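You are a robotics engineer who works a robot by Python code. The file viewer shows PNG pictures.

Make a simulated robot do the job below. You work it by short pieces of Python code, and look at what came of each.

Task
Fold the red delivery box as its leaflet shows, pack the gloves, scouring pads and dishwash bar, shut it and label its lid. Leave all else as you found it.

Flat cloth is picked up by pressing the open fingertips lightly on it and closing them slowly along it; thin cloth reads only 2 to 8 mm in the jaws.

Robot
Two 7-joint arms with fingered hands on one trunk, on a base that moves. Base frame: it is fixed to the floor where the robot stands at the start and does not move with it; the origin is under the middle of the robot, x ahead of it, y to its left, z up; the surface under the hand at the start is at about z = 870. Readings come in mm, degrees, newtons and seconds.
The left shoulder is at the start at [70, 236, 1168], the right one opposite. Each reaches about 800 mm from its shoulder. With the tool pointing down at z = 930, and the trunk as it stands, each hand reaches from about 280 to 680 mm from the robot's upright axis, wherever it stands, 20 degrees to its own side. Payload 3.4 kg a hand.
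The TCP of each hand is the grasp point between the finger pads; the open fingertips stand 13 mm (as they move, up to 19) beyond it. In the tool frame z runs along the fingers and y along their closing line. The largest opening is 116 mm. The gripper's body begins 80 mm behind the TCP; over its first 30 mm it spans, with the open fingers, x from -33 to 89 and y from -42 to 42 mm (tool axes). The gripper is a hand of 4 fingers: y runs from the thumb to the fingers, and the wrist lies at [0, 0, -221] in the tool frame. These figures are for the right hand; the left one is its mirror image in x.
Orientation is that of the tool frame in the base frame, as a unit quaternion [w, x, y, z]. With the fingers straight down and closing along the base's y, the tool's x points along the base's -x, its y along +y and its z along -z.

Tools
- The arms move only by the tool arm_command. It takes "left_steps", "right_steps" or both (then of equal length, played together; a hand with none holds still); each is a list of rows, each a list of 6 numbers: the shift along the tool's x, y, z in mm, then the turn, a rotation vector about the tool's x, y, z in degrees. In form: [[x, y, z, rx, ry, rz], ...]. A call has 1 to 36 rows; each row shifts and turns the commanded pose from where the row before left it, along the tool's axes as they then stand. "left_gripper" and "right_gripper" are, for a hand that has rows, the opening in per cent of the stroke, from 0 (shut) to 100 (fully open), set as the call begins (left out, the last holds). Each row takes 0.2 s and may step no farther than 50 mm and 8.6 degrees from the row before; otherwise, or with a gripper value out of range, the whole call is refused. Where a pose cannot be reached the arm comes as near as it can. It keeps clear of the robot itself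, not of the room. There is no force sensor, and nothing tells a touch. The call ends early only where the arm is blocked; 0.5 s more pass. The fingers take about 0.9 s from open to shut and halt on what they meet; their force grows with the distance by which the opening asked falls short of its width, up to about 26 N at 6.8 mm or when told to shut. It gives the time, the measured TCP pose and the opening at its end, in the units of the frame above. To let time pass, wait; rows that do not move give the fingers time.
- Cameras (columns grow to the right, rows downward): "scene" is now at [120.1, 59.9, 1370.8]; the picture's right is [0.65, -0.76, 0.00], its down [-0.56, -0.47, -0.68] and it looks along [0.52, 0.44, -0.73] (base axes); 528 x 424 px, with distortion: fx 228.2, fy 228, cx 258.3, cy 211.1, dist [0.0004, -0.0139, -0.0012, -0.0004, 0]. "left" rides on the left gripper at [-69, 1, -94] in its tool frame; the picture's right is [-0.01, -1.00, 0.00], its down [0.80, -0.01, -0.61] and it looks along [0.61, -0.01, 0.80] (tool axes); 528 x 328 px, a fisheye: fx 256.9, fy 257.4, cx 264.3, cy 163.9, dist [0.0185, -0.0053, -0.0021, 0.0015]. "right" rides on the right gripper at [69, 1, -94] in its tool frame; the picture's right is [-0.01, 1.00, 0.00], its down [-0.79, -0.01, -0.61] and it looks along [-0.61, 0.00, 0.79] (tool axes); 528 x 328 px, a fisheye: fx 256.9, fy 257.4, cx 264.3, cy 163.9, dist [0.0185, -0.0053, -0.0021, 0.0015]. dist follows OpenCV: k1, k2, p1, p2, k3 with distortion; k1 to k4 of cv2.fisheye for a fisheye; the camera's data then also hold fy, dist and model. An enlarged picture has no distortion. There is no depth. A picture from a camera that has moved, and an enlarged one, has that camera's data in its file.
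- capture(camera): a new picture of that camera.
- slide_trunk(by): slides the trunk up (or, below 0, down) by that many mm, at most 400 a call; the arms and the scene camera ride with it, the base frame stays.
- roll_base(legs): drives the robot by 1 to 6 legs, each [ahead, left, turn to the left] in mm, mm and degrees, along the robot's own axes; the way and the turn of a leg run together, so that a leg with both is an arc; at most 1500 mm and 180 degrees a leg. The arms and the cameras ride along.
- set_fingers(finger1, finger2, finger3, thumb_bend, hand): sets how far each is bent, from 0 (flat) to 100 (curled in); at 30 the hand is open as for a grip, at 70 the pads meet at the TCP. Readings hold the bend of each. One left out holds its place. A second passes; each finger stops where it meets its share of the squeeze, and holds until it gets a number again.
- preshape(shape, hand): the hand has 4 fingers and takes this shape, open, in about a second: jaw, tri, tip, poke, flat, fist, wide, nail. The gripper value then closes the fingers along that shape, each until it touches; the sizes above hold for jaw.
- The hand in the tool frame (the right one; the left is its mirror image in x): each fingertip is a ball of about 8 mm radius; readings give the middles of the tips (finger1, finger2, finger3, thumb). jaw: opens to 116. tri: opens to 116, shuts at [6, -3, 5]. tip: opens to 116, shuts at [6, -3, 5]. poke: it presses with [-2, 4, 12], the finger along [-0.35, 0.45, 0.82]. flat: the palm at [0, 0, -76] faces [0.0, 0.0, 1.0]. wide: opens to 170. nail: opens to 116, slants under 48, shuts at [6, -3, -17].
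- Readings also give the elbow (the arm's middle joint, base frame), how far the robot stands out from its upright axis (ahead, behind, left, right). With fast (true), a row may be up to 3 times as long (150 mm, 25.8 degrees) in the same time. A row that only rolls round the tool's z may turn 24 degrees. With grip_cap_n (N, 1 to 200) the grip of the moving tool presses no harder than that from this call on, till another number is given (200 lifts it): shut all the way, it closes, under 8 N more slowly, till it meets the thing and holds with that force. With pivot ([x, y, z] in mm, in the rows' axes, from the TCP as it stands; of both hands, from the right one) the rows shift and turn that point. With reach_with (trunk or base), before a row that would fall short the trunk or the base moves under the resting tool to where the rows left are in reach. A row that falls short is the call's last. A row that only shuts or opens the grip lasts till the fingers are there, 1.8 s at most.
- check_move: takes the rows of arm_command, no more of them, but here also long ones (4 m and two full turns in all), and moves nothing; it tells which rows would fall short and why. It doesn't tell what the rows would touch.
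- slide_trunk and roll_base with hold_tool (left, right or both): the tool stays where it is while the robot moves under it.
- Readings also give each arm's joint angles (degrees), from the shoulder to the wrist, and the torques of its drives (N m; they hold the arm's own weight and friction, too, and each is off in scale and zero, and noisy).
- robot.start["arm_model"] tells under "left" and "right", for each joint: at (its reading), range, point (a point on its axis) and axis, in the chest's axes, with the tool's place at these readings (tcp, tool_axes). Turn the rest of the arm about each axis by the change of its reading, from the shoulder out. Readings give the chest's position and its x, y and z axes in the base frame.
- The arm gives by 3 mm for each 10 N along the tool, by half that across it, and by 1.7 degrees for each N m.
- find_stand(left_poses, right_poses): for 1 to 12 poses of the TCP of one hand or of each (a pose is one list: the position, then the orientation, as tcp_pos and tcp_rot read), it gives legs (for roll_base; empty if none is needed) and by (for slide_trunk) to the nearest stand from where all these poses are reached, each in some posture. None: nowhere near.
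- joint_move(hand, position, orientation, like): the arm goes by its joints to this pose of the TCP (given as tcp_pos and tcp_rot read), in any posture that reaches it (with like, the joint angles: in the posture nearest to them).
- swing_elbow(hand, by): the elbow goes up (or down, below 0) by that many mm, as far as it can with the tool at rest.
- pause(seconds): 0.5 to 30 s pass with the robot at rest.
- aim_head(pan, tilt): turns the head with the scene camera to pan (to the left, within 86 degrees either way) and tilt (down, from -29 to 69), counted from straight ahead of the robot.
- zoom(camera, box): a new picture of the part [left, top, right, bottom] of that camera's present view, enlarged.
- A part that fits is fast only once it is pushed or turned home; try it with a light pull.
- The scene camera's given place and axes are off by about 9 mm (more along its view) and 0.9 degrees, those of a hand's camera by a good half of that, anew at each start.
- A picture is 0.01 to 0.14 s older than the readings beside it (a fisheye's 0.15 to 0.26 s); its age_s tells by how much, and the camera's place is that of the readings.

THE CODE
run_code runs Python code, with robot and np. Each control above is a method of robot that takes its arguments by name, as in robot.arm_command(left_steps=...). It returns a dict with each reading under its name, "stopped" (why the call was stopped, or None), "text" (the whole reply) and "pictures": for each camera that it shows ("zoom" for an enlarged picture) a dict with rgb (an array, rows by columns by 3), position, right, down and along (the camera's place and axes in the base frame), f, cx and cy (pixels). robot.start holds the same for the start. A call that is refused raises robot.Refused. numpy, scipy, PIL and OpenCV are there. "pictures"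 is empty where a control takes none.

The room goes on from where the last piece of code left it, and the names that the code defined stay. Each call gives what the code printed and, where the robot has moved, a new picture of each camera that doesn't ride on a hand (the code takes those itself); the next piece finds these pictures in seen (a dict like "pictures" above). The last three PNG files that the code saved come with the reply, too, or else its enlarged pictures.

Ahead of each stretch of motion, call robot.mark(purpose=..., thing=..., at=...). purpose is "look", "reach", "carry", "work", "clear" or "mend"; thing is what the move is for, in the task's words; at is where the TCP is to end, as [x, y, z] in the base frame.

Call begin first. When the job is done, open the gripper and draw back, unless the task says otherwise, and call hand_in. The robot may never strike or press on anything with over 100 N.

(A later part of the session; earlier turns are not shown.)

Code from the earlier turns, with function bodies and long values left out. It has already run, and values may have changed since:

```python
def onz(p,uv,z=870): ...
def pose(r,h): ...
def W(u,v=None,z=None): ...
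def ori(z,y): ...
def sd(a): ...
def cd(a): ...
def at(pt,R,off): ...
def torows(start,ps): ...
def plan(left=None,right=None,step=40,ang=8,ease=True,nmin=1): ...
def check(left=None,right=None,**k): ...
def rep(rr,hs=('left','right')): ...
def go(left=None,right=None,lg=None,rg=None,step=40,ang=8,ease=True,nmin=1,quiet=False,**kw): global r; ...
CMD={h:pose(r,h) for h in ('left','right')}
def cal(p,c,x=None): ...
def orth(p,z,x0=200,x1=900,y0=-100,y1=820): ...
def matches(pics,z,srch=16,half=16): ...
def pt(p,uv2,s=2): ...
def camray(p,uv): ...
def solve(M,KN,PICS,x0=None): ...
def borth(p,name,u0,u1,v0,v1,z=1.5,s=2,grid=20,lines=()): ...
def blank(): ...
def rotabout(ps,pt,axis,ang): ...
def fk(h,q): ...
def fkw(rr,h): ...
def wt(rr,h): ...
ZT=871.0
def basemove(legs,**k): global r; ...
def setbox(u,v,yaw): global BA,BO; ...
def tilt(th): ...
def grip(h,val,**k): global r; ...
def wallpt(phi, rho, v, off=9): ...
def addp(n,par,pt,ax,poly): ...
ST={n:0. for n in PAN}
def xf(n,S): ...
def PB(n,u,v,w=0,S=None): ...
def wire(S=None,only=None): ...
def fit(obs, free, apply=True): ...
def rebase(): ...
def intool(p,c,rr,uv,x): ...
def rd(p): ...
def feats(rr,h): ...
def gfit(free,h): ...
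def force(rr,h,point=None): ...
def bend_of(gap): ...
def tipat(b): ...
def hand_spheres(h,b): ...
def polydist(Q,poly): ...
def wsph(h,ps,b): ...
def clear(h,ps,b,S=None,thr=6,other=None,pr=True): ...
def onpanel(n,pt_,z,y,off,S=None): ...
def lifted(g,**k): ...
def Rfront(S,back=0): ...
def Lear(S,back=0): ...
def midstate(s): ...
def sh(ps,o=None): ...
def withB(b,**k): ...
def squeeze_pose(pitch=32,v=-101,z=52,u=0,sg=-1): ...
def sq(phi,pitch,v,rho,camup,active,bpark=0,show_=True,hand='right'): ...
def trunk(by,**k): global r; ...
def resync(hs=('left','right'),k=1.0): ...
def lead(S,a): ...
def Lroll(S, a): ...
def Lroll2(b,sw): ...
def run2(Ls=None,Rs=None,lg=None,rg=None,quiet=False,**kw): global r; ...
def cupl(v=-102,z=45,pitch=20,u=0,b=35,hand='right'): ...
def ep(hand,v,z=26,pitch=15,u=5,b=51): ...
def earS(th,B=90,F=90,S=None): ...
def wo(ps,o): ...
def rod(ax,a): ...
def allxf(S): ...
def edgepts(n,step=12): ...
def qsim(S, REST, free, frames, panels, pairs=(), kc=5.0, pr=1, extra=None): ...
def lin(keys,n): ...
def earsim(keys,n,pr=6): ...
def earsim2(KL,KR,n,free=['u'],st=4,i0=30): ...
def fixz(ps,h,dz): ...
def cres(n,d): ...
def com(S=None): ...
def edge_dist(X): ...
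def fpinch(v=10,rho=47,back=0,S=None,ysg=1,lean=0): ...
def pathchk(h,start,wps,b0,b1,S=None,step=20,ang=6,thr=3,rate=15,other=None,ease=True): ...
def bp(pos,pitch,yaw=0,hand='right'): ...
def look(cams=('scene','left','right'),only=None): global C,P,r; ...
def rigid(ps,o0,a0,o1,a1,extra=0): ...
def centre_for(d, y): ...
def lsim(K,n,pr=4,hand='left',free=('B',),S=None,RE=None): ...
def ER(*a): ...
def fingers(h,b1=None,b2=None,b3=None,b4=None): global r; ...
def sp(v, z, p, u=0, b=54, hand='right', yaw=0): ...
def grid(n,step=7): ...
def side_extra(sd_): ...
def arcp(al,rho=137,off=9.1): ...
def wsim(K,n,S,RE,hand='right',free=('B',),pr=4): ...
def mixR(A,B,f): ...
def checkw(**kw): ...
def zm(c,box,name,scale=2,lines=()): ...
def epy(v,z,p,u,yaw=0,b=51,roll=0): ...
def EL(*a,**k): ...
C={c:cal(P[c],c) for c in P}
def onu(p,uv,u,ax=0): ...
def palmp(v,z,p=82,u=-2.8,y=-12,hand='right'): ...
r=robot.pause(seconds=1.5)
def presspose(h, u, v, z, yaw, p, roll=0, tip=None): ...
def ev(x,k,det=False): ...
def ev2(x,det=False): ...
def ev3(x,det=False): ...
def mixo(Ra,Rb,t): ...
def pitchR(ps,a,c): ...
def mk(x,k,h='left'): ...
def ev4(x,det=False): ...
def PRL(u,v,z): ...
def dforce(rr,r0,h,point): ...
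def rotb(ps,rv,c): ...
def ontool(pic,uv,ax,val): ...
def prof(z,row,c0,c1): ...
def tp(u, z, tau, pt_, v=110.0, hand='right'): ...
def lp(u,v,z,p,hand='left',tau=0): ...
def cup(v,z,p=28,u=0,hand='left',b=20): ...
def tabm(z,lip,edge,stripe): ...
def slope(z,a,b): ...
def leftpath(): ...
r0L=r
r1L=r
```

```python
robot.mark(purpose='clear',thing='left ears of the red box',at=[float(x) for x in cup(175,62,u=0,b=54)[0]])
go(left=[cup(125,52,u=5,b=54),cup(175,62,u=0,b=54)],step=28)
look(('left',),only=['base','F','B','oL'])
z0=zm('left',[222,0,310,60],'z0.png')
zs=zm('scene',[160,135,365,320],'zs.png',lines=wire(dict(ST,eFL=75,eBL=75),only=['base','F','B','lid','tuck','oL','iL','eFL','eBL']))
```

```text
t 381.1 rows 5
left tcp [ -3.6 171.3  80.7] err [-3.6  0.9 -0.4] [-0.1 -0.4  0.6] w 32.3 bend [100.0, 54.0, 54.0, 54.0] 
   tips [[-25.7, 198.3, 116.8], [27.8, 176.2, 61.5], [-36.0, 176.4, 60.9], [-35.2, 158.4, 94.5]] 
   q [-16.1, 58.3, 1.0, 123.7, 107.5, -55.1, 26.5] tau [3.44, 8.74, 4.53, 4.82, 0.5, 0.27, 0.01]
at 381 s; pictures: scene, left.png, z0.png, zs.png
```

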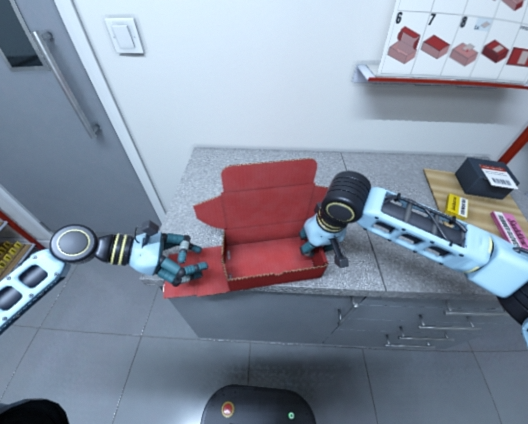

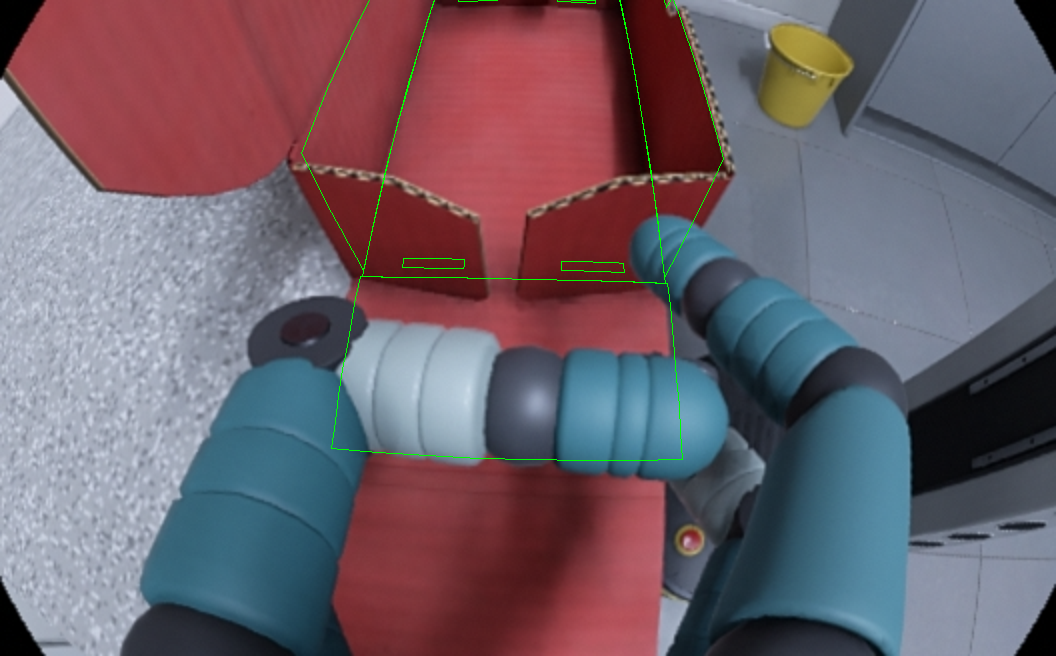

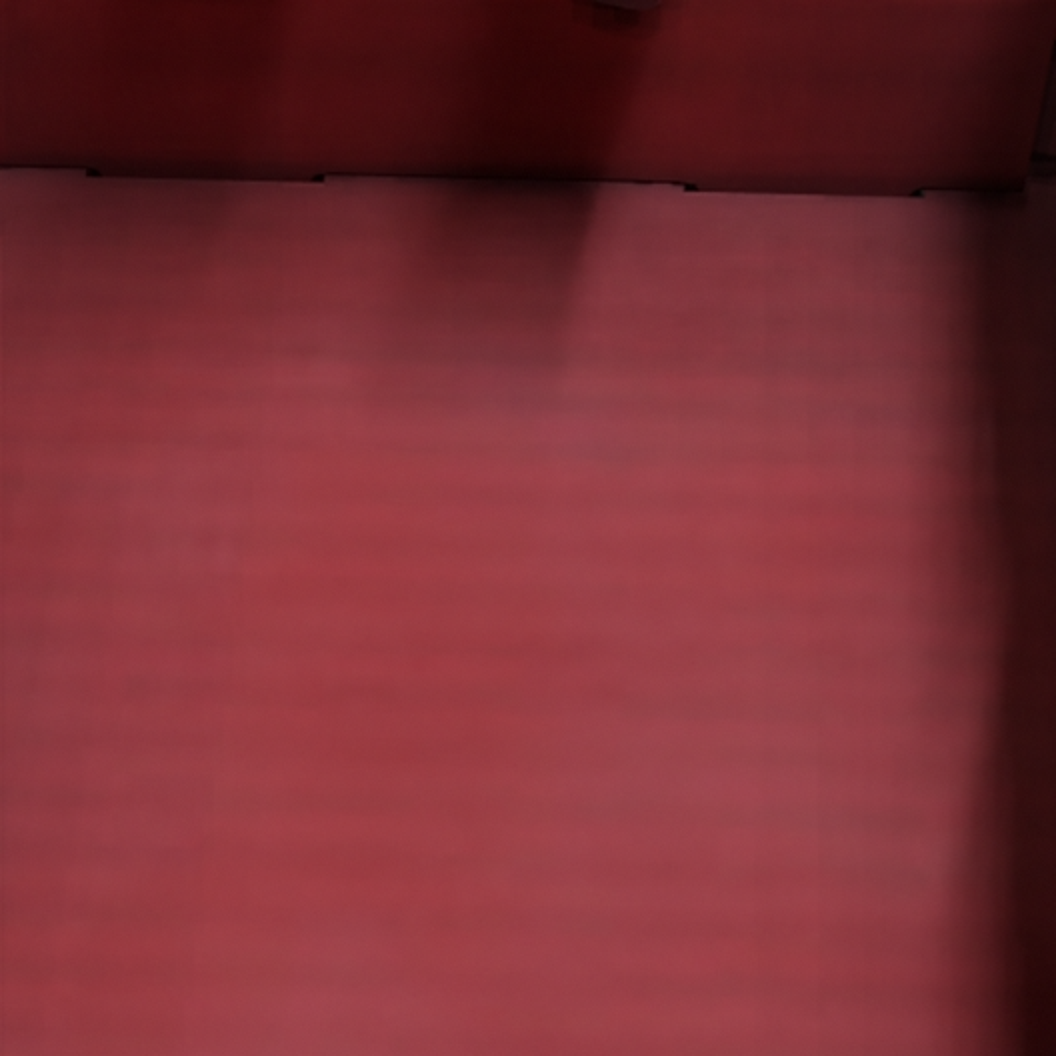

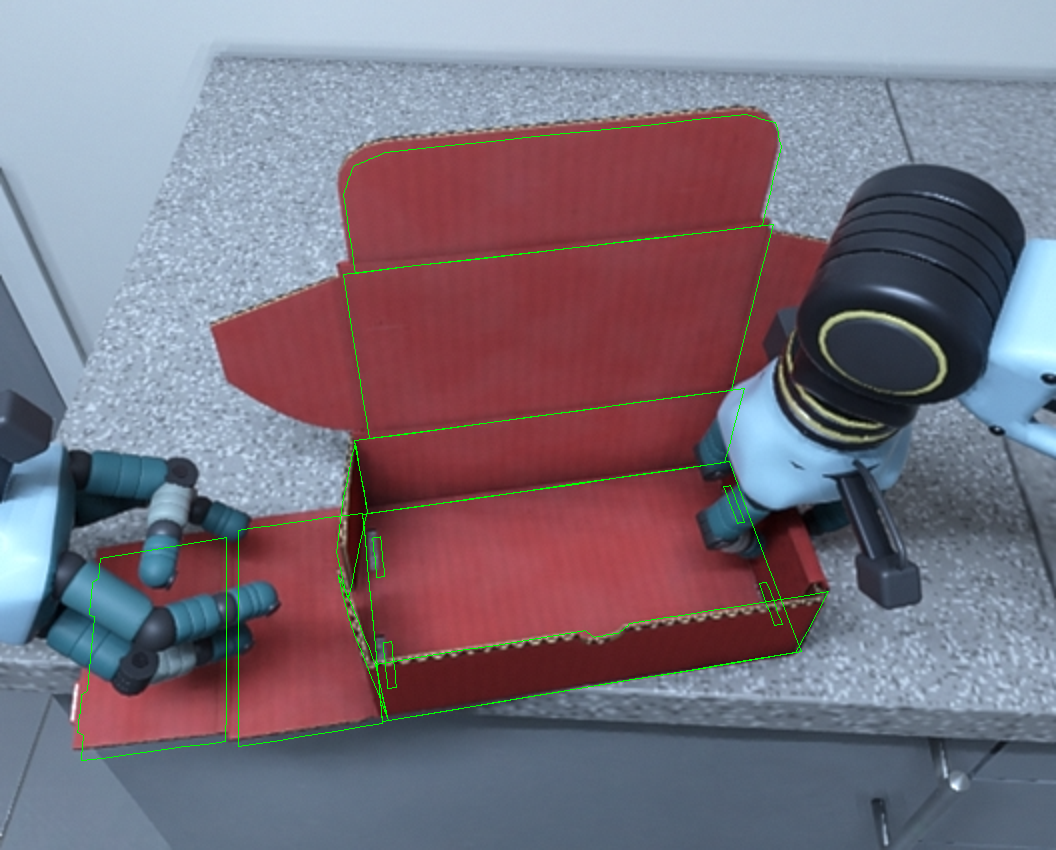

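```python
obs=[(zs,(798,651),2,'base',-63,-113),(zs,(74,749),2,'iL',-58,263),(zs,(232,737),2,'oL',-64,185.5),(zs,(383,718),2,'base',-63,113),
     (zs,(373,664),2,'F',-135,110),(zs,(580,633),2,'F',-135,11),(zs,(628,625),2,'F',-135,-11),(zs,(826,594),2,'F',-135,-110),
     (zs,(338,263),2,'lid',259,102),(zs,(769,219),2,'lid',259,-102),(zs,(385,139),2,'tuck',324.5,77),(zs,(740,107),2,'tuck',324.5,-77),(zs,(211,325),2,'fL',229,164)]
fit(obs,['u','v','yaw','F','B']); ST.update(eFL=80,eBL=78); rebase()
look(('scene',),only=())
print('shelf foot',onz(C['scene'],pt(None,(92,501)),0).round(0),'door foot',onz(C['scene'],pt(None,(135,497)),0).round(0),'counter corner',onz(C['scene'],pt(None,(281,560)),ZT).round(0))
bL=[88,54,54,54]
U0=-47
Lw=[(W(-25,240,95),mixo(CMD['left'][1],sp(290,0,3,U0,54,'left')[1],0.55)),sp(292,5,3,U0,54,'left'),sp(290,-80,3,U0,54,'left'),sp(246,-84,3,U0,54,'left')]
pathchk('left',CMD['left'],Lw,bL,bL,thr=10)
o=check(left=Lw)
Rp=at([-8,-32,10.3],tp(0,0,12,(0,0,0))[1],[19,0,5])
Rw=[wo(CMD['right'],[0,0,62]),wo(Rp,[0,0,88]),Rp]
pathchk('right',wo(CMD['right'],[0,0,8]),Rw,[60,88,35,61],[60,88,35,61],thr=8)
o=check(right=Rw); print(r['left_elbow'])
```

```text
{'u': 2.1, 'v': 1.3, 'yaw': -0.7, 'F': 86.1, 'B': 88.4} res [0.8 2.  1.5 3.2 1.1 0.5 0.8 0.8 1.2 0.6 1.2 0.4 2.3]
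box [323.  439.3] 19.4 counter edge u at v=-230,0,230: [-115.4, -66.7, -18.0]
shelf foot [ 595. 2057.    0.] door foot [ 639. 1914.    0.] counter corner [214. 747. 871.]
left 27 rows {'block/counter': (-1.6, 27.0), 'tip2/counter': (4.5, 27.0), 'fin2/iL': (1.8, 27.0), 'fin2/counter': (5.0, 27.0), 'tip3/counter': (5.1, 27.0), 'fin3/counter': (5.7, 27.0)}
18 rows: every row is in reach
left fingertips at the last pose, as now bent (base frame): [[159.0, 691.0, 797.0], [212.0, 659.0, 847.0], [211.0, 662.0, 784.0], [176.0, 649.0, 785.0]]
right 14 rows {'tip2/eBR': (5.5, 0.5), 'fin2/eBR': (0.5, 0.5), 'tip2/oR': (2.0, 0.5), 'fin2/oR': (-6.2, 0.5), 'tip2/sR': (2.0, 1.0), 'fin2/sR': (-7.9, 0.5), 'fin2/iR': (-6.4, 0.5), 'tip3/sR': (6.5, 10.0), 'tip3/iR': (6.2, 10.0), 'fin3/sR': (6.4, 10.5), 'fin3/iR': (6.0, 10.5), 'tip1/base': (-0.0, 14.0), 'tip4/base': (-0.0, 14.0), 'tip1/counter': (2.3, 14.0), 'tip4/counter': (2.3, 14.0), 'fin1/base': (5.9, 14.0), 'fin4/base': (5.8, 14.0), 'tip3/base': (7.9, 14.0)}
7 rows: every row is in reach
right fingertips at the last pose, as now bent (base frame): [[321.0, 416.0, 879.0], [358.0, 397.0, 932.0], [381.0, 361.0, 886.0], [330.0, 396.0, 879.0]]
[-101.3, 870.7, 1051.7]
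at 381 s; pictures: scene, scene.png
```

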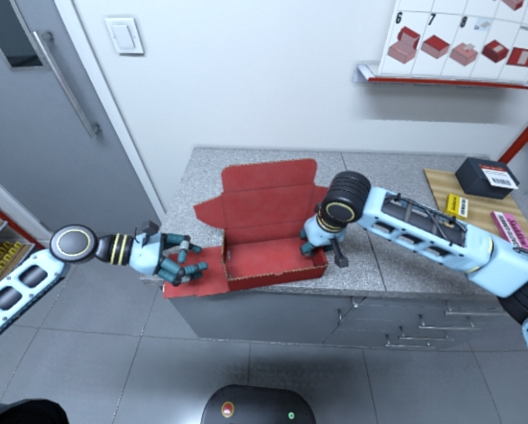

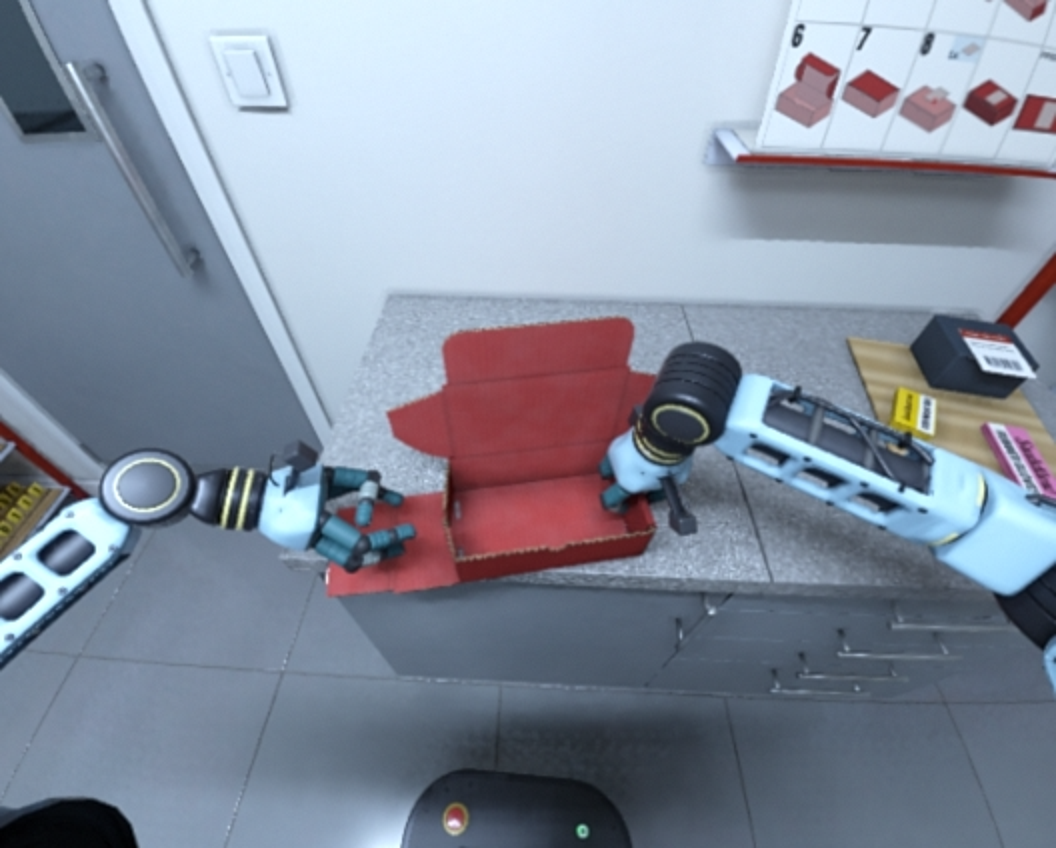

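```python
robot.mark(purpose='clear',thing='right side wall of the red box',at=[float(x) for x in Rw[0][0]])
fingers('right',61,None,None,61)
z0=zm('left',[222,0,310,60],'z0.png')
U0=-48
Lw=[(W(-25,240,95),mixo(CMD['left'][1],sp(290,0,3,U0,54,'left')[1],0.55)),sp(292,5,3,U0,54,'left'),sp(290,-82,3,U0,54,'left'),sp(246,-86,3,U0,54,'left')]
Rw=[wo(CMD['right'],[0,0,66]),wo(Rp,[0,0,90]),wo(Rp,[0,0,8])]
robot.mark(purpose='reach',thing='left side wall of the red box (from below), floor of the box (hold it down)',at=[float(x) for x in Lw[-1][0]])
go(left=Lw,right=Rw,step=40,ang=8.4)
look(only=['base','F','B','oL','iL'])
zs=zm('scene',[160,135,365,320],'zs.png')
```

```text
t 382.5 None
right tcp [   4.8 -108.6   41.2] err [-0.9 -0.2  1.8] [-1.1  0.1  0.2] w 26.0 bend [62.0, 99.0, 35.0, 61.0] 
   tips [[-13.7, -89.7, 32.7], [15.3, -125.9, 86.3], [28.4, -166.7, 41.5], [-11.1, -129.5, 34.1]] 
   q [63.0, 38.6, -72.2, 110.0, 60.7, -90.2, -40.5] tau [6.55, 2.54, 4.11, 0.21, 0.25, -0.03, 0.08]
t 387.3 rows 18
left tcp [-53.6 250.6 -56.2] err [-5.6  1.2 -1.4] [-0.1 -0.3  0.6] w 32.3 bend [100.0, 54.0, 54.0, 54.0] 
   tips [[-73.2, 292.4, -75.8], [-34.3, 244.1, -25.1], [-33.6, 248.0, -88.8], [-71.7, 247.4, -88.2]] 
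   q [-19.7, 21.6, 15.5, 83.3, 112.7, -92.3, -110.1] tau [1.6, 6.05, 2.0, 5.58, 0.66, -0.18, 0.08]
right tcp [  8.4 -33.6  22.1] err [-1.1 -1.6 -5. ] [-1.   1.  -0.1] w 27.6 bend [61.0, 100.0, 35.0, 60.0] 
   tips [[-8.8, -13.1, 13.2], [19.3, -53.1, 67.1], [28.9, -92.9, 22.1], [-8.1, -54.7, 15.2]] 
   q [63.5, 24.8, -77.1, 103.7, 56.8, -91.9, -29.6] tau [11.48, 0.45, 7.53, 1.86, -0.23, 0.1, 0.13]
at 387 s; pictures: scene, left.png, right.png, zs.png
```

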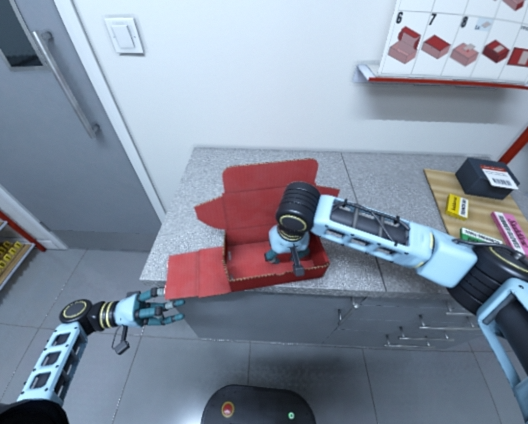

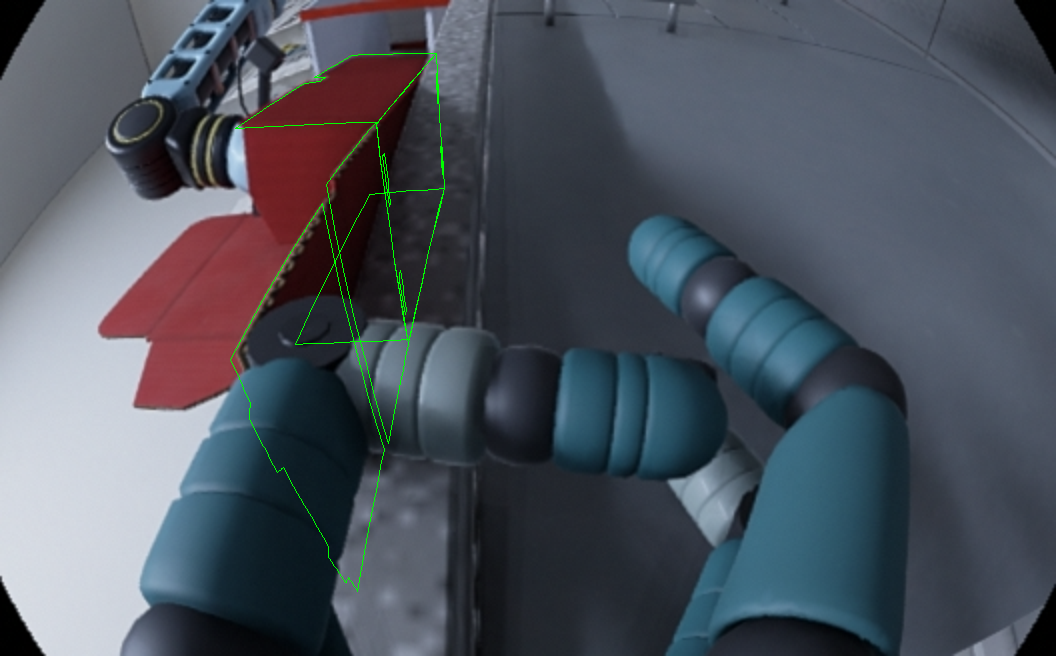

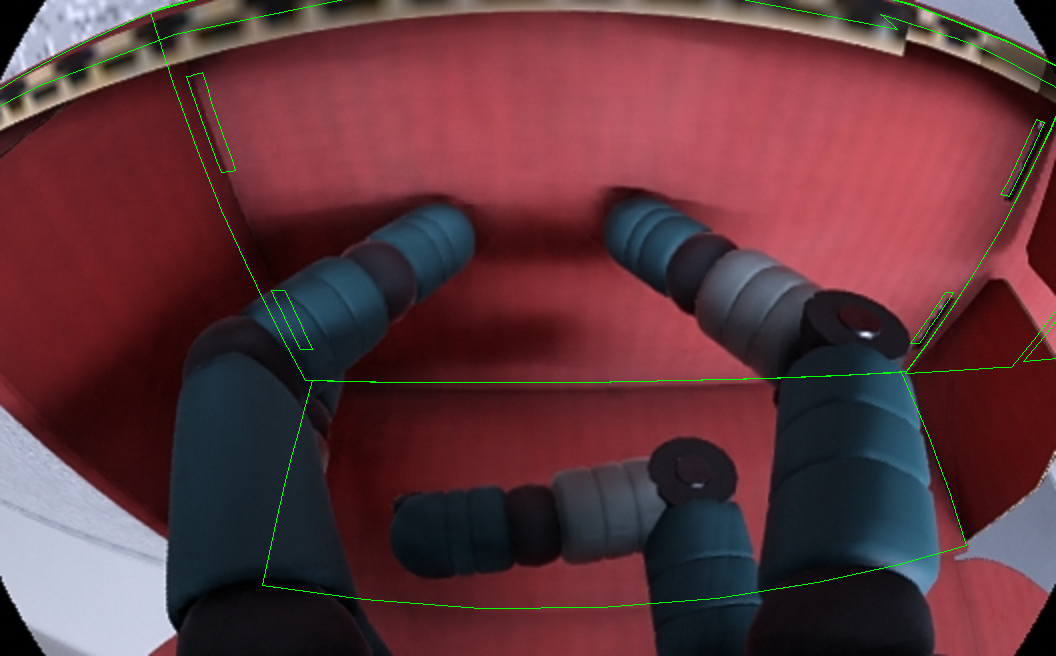

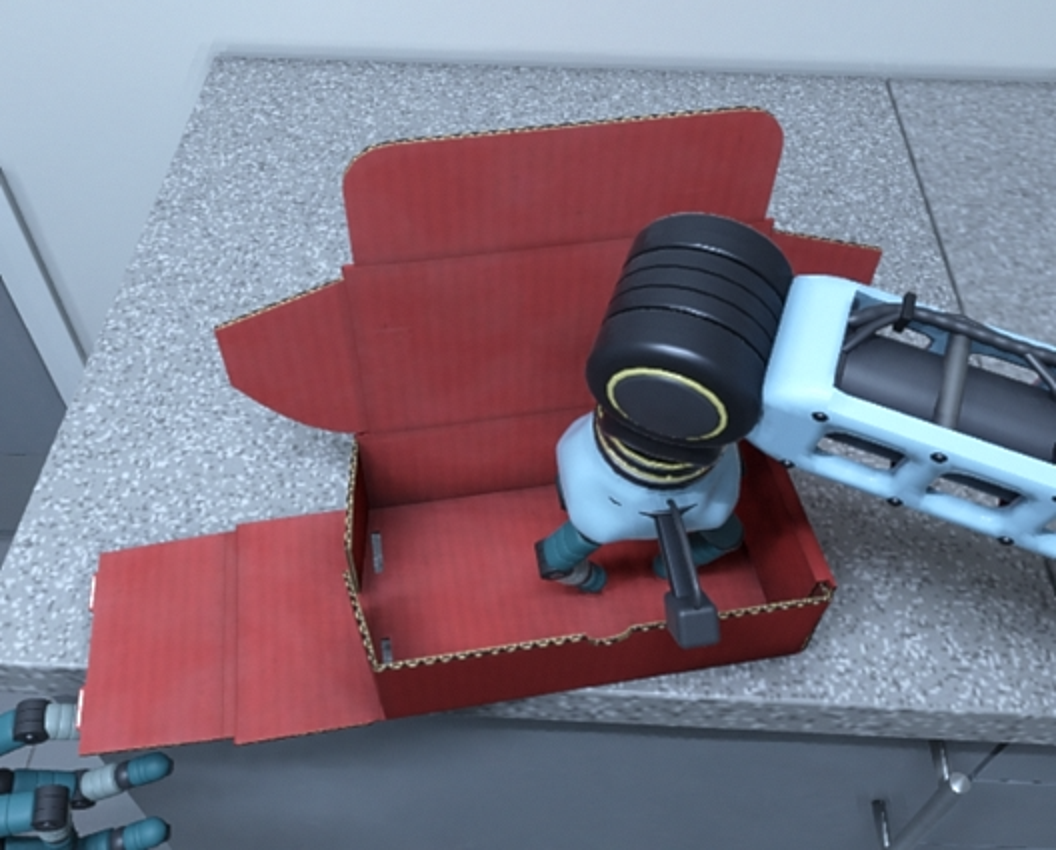

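```python
r0R=r
robot.mark(purpose='work',thing='left outer side wall of the red box (fold up)',at=[float(x) for x in sp(123,59,3,4,54,'left')[0]])
go(right=wo(Rp,[0,0,-3]),left=sp(246,-74,3,U0,54,'left'),step=6,quiet=True)
print('right dF',dforce(r,r0R,'right',(19,0,10))); rep(r,['right'])
r0L=r
LP=[sp(*a,54,'left') for a in [(240,-20,3,-48),(222,28,5,-44),(190,42,3,-20)]]
pathchk('left',CMD['left'],LP,bL,bL,thr=6,S=dict(ST,oL=60))
go(left=LP,step=22)
print('right dF',dforce(r,r0R,'right',(19,0,10)),'left',force(r,'left',(19,31,5)))
look(('left','right'),only=())
zs=zm('scene',[160,135,365,320],'zs.png')
```

```text
right dF [ -1.5  -0.6 -20.3]
right tcp [  9.6 -32.   19.7] err [0.1 0.  3.6] [-0.7  1.2  0.1] w 25.6 bend [62.0, 100.0, 35.0, 62.0] 
   tips [[-8.7, -11.5, 11.0], [20.7, -51.7, 64.5], [30.3, -91.2, 19.3], [-8.3, -53.7, 11.6]] 
   q [63.2, 24.7, -77.1, 102.8, 56.9, -91.2, -30.4] tau [3.67, 2.36, 0.8, -0.87, 0.47, -0.43, 0.18]
left 9 rows {'tip2/counter': (5.3, 1.0), 'fin2/counter': (5.8, 1.0), 'block/counter': (-1.4, 2.5), 'tip3/counter': (2.0, 4.5), 'fin3/counter': (2.3, 5.0), 'tip2/iL': (3.4, 9.0)}
t 391.0 rows 9
left tcp [-22.7 194.8  71.7] err [-2.7  1.4 -1.5] [ 0.1 -0.2  0.7] w 32.3 bend [100.0, 57.0, 54.0, 54.0] 
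   tips [[-42.4, 236.7, 52.3], [-3.4, 189.1, 97.7], [-2.8, 192.4, 39.1], [-40.9, 191.7, 39.7]] 
   q [-20.0, 23.5, 15.5, 110.2, 113.2, -81.3, -84.9] tau [2.64, 4.96, 2.27, 6.62, 0.76, 0.14, 0.06]
Traceback (most recent call last):
  File "code265", line 9, in <module>
    print('right dF',dforce(r,r0R,'right',(19,0,10)),'left',force(r,'left',(19,31,5)))
                                                            ~~~~~^^^^^^^^^^^^^^^^^^^^
  File "code47", line 26, in force
    res=np.array(rr[h+'_joint torques'])-np.hstack([feats(rr,h),np.eye(7)])@GM[h]
                                                                            ~~^^^
KeyError: 'left'
at 391 s; pictures: scene
```

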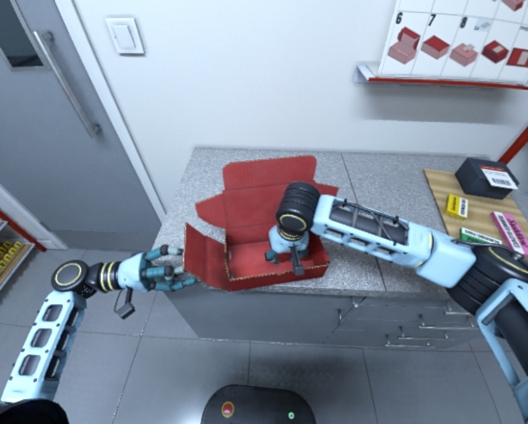

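```python
print('right dF',dforce(r,r0R,'right',(19,0,10)))
ST.update(oL=55)
look(('left','right'),only=['base','oL','iL'])
zs=zm('scene',[160,135,365,320],'zs.png',lines=wire(only=['base','oL','iL']))
```

```text
right dF [ -1.   -0.6 -20.5]
at 391 s; pictures: left.png, right.png, zs.png
```

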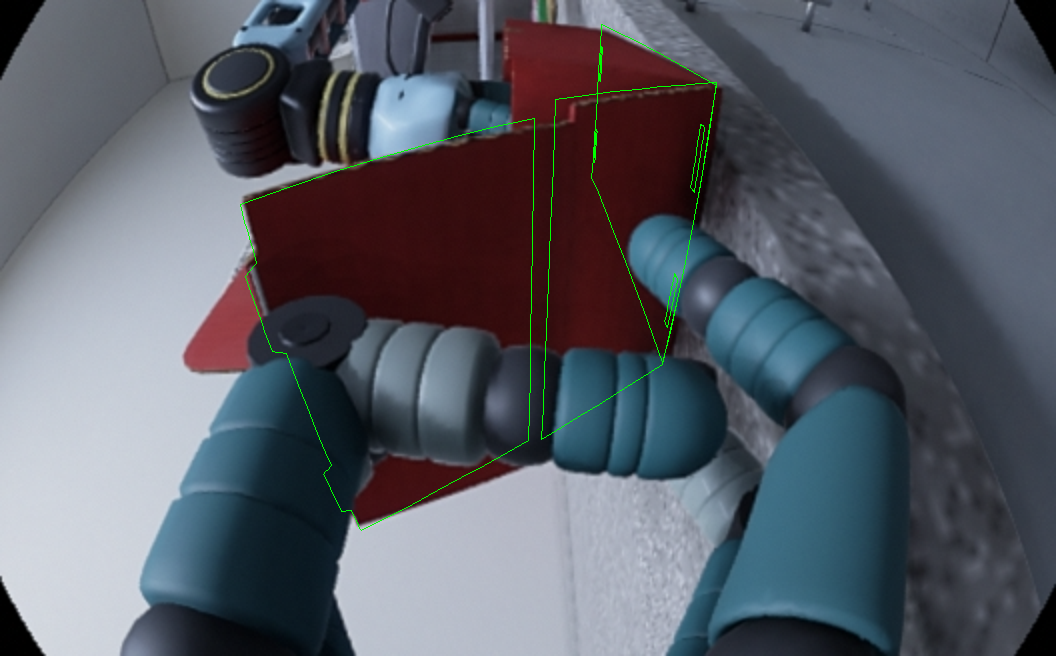

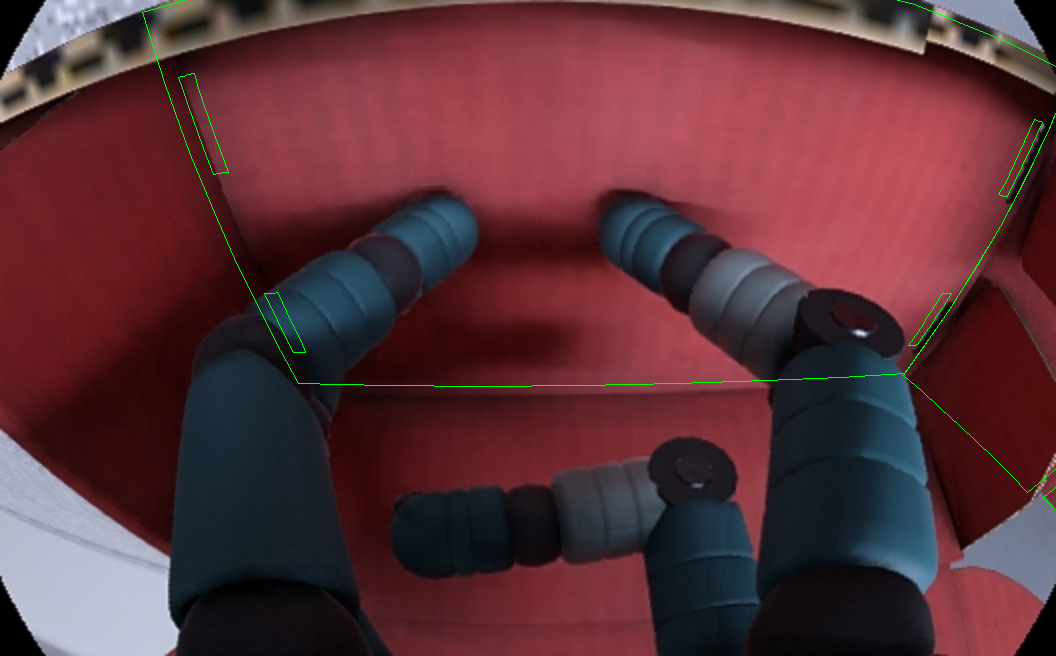

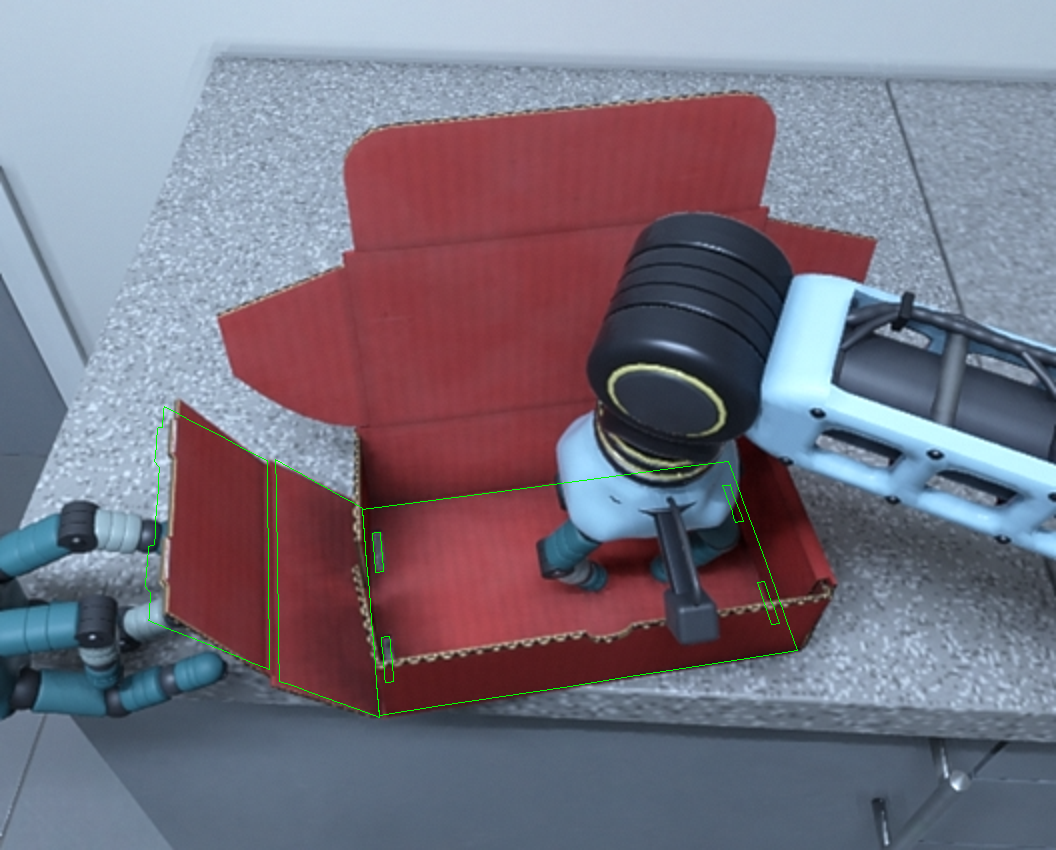

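```python
LP=[sp(*a,54,'left') for a in [(160,50,0,-2),(144,54,0,3),(122.5,57,3,4)]]
check(left=LP+[sp(123,60,p,4,54,'left') for p in (25,48,70,90)])
go(left=LP,step=18)
print('right dF',dforce(r,r0R,'right',(19,0,10)))
ST.update(oL=90,eFL=90,eBL=90,B=86)
look(('left','right'),only=['base','oL','iL'])
zs=zm('scene',[160,135,365,320],'zs.png',lines=wire(only=['base','oL','iL']))
```

```text
16 rows: every row is in reach
left fingertips at the last pose, as now bent (base frame): [[267.0, 541.0, 976.0], [319.0, 509.0, 932.0], [299.0, 564.0, 931.0], [265.0, 550.0, 930.0]]
t 392.9 rows 6
left tcp [ -0.4 127.1  87.8] err [-4.4  1.2 -0.4] [-0.2 -0.7  0.5] w 32.5 bend [100.0, 51.0, 54.0, 54.0] 
   tips [[-19.9, 168.9, 68.0], [17.6, 122.4, 123.0], [19.8, 124.5, 55.4], [-18.9, 123.2, 55.7]] 
   q [-11.0, 21.9, 4.9, 110.4, 106.8, -73.3, -79.6] tau [4.48, 3.94, 1.35, 7.05, 0.58, 0.17, 0.07]
right dF [ -0.9  -0.6 -20.6]
at 393 s; pictures: scene, left.png, right.png, zs.png
```

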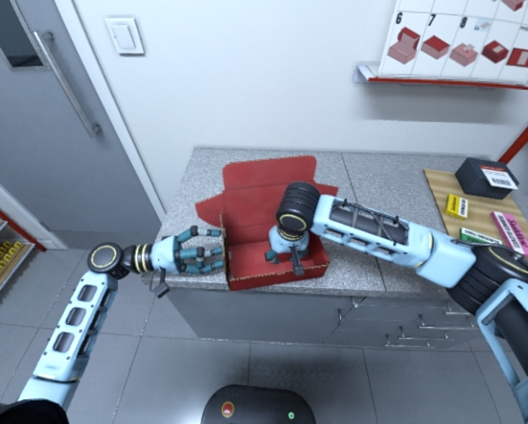

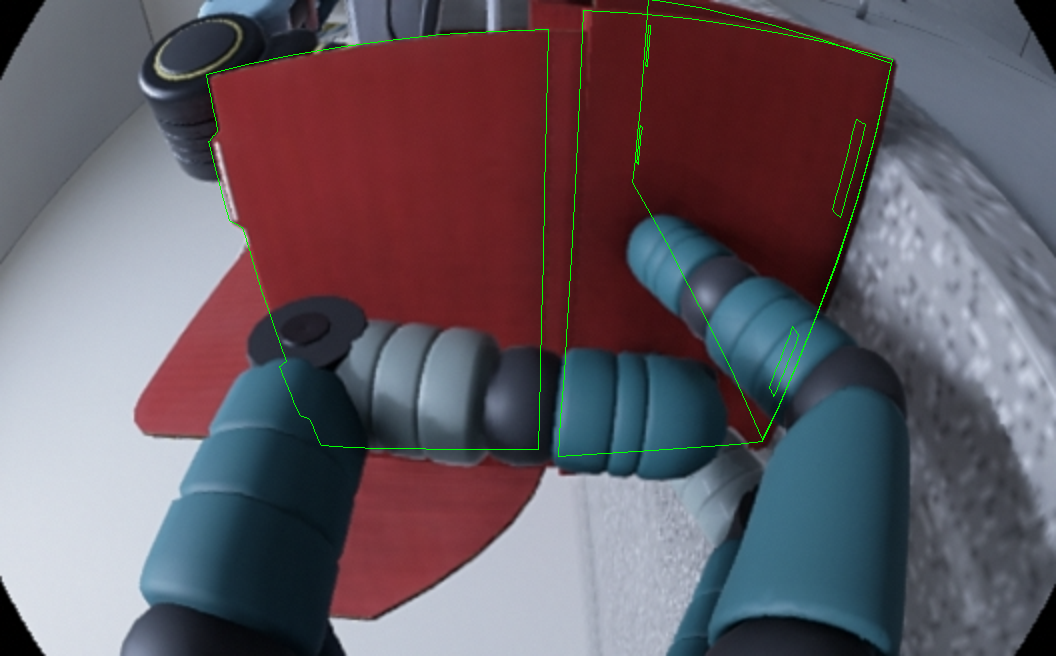

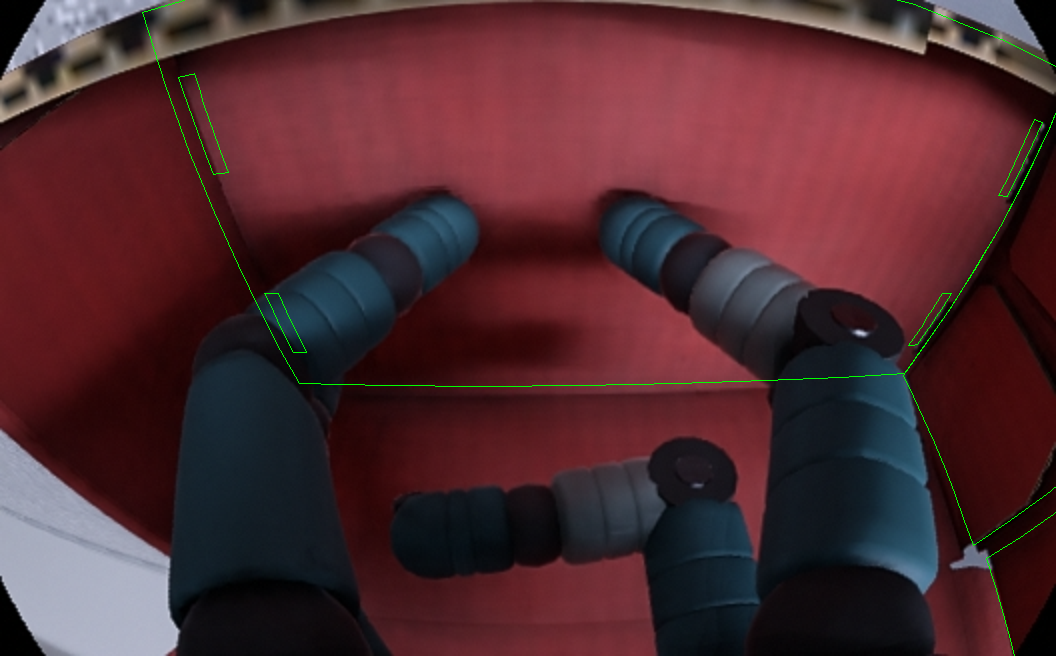

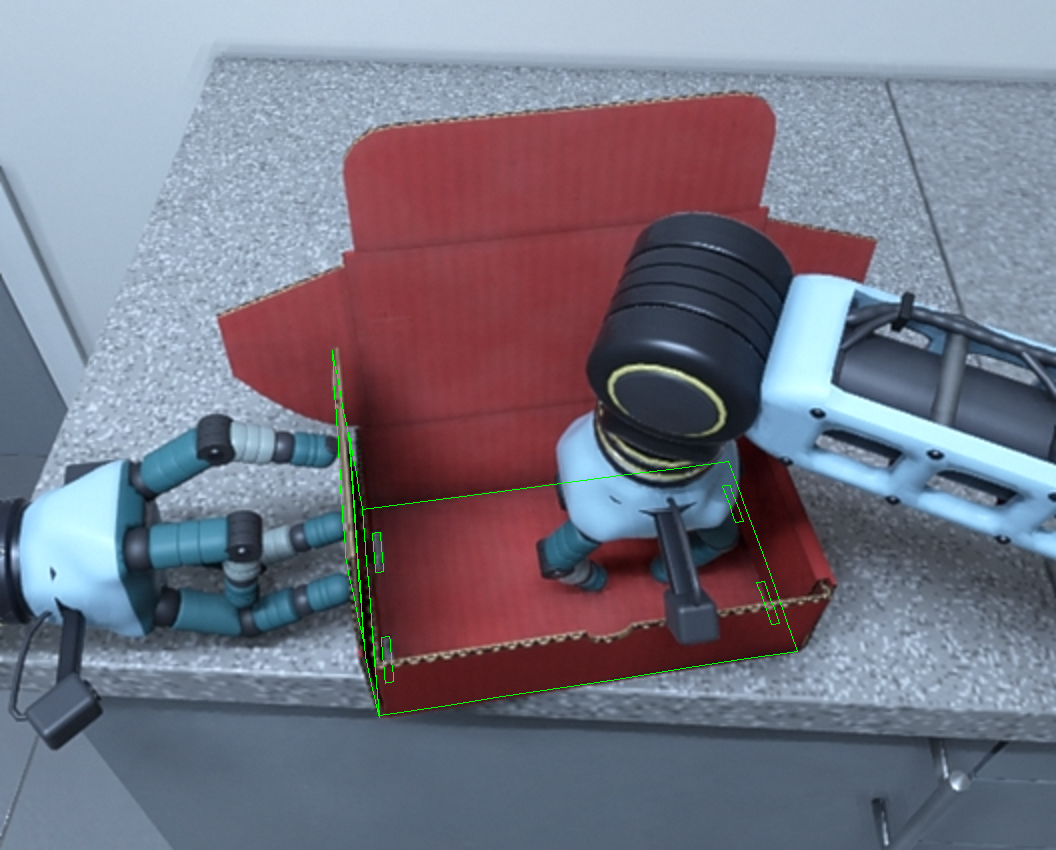

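```python
robot.mark(purpose='work',thing='left inner wall of the red box (roll over the ears)',at=[float(x) for x in sp(122,47,90,4,54,'left')[0]])
LP=[sp(*a,54,'left') for a in [(122.5,59,25,4),(122.5,60,50,4)]]
pathchk('left',CMD['left'],LP+[sp(122.5,60,70,4,54,'left'),sp(122.5,47,90,4,54,'left')],bL,bL,thr=6,S=dict(ST,sL=60,iL=120),other=('right',pose(r,'right'),[62,88,35,62]))
go(left=LP,ang=7)
print('right dF',dforce(r,r0R,'right',(19,0,10)))
look(('left','right'),only=())
zs=zm('scene',[160,135,365,320],'zs.png',lines=wire(only=['base','oL']))
```

```text
left 18 rows {'tip4/eFL': (3.4, 0.5), 'tip3/eBL': (3.4, 0.5), 'tip3/oL': (0.4, 0.5), 'tip4/oL': (0.4, 0.5), 'fin3/oL': (2.2, 18.0), 'fin4/oL': (2.2, 18.0), 'tip1/sL': (-8.1, 15.5), 'tip1/oL': (-5.5, 15.5), 'tip1/iL': (-9.0, 18.0), 'fin1/sL': (-5.1, 15.5), 'fin1/iL': (-5.1, 15.5), 'fin1/oL': (1.4, 15.5), 'tip1/eFL': (-1.4, 18.0), 'fin1/eFL': (4.1, 17.5), 'fin4/eFL': (5.2, 18.0), 'fin3/eBL': (5.2, 18.0)}
t 395.4 rows 9
left tcp [  0.3 103.4  84.5] err [-3.7  1.4  0.7] [ 0.  -0.4  0.6] w 32.5 bend [100.0, 53.0, 54.0, 54.0] 
   tips [[-19.6, 146.1, 101.9], [19.8, 77.6, 105.1], [19.5, 125.1, 61.1], [-18.7, 124.1, 59.9]] 
   q [15.8, 38.3, -19.4, 125.7, 69.7, -84.7, -30.1] tau [5.29, 4.29, 3.16, 4.25, 0.27, 0.21, 0.0]
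right dF [ -0.8  -0.5 -20.7]
at 395 s; pictures: scene, left.png, right.png, zs.png
```

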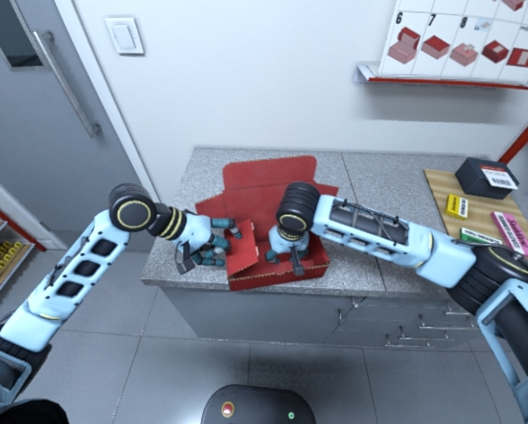

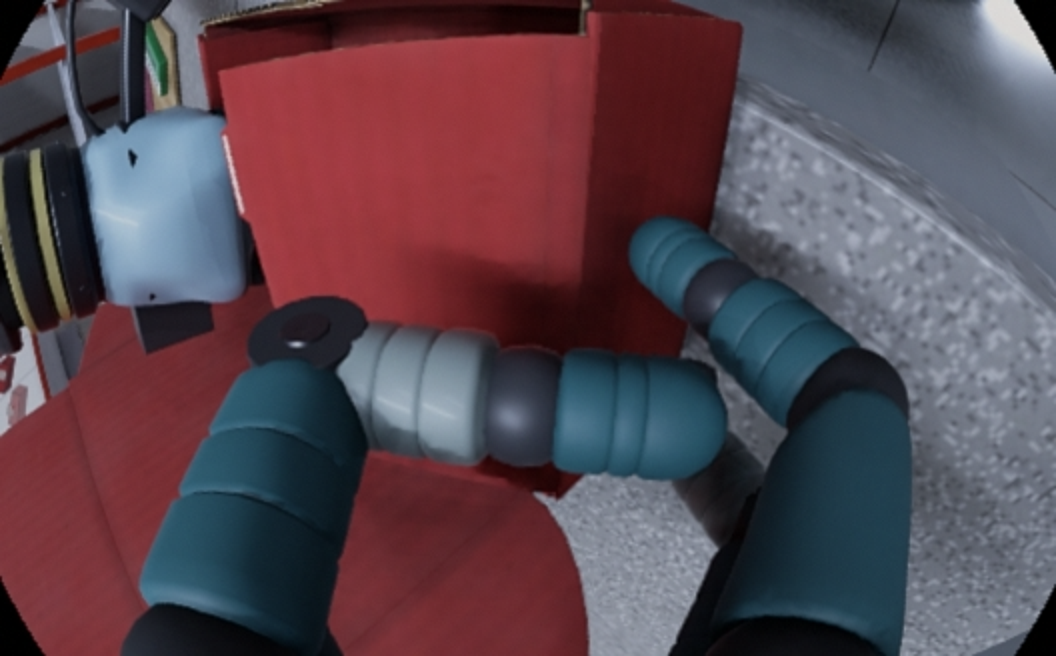

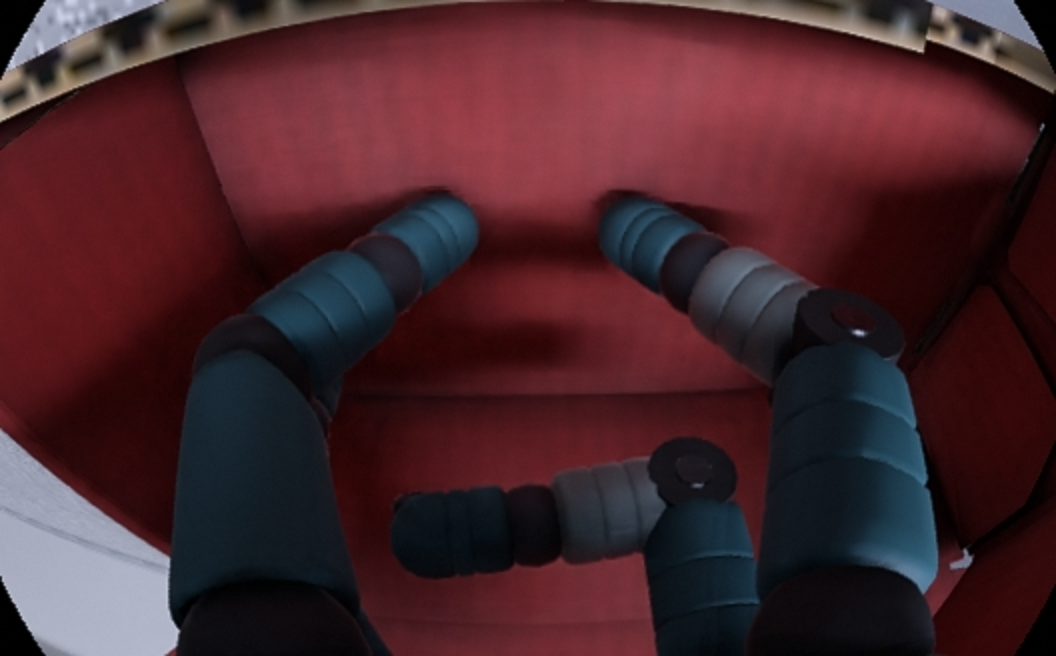

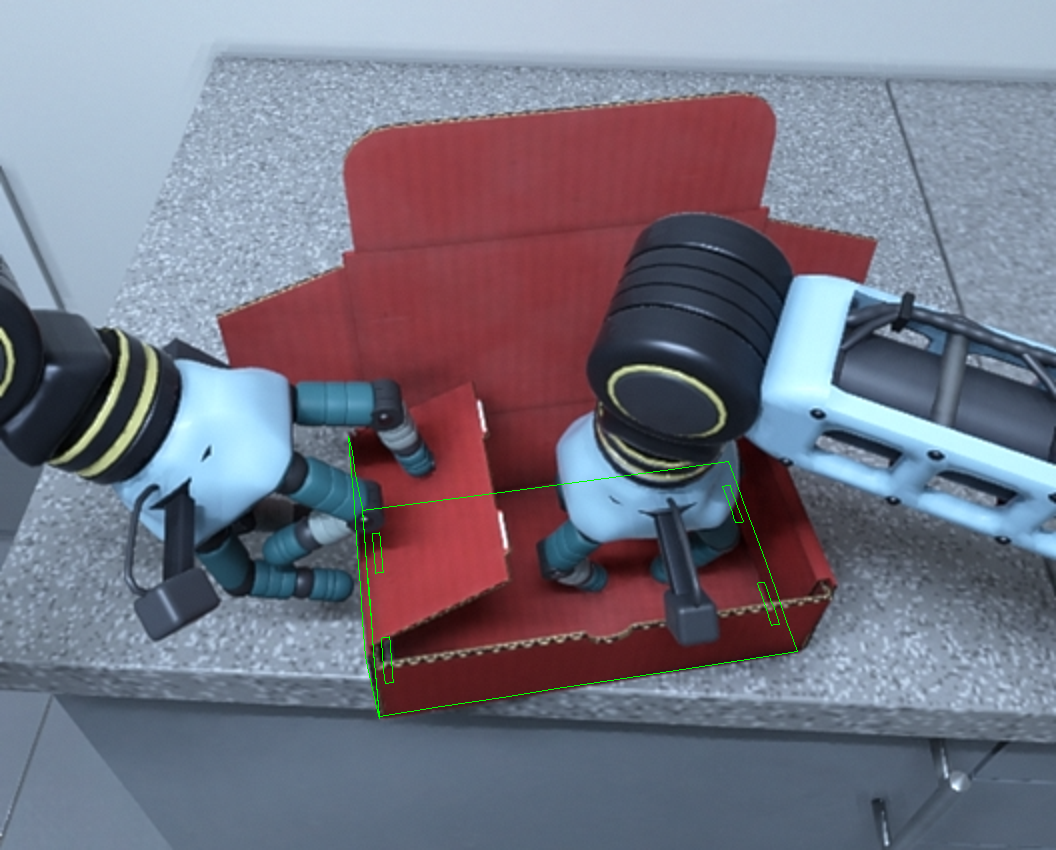

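```python
z1=zm('left',[240,0,390,80],'z1.png',lines=wire(only=['oL','F']))
z2=zm('right',[440,100,528,300],'z2.png',lines=wire(only=['eFL','eBL']))
z3=zm('scene',[215,235,265,295],'z3.png',lines=wire(only=['oL','F']))
```

```text
at 395 s; pictures: z1.png, z2.png, z3.png
```

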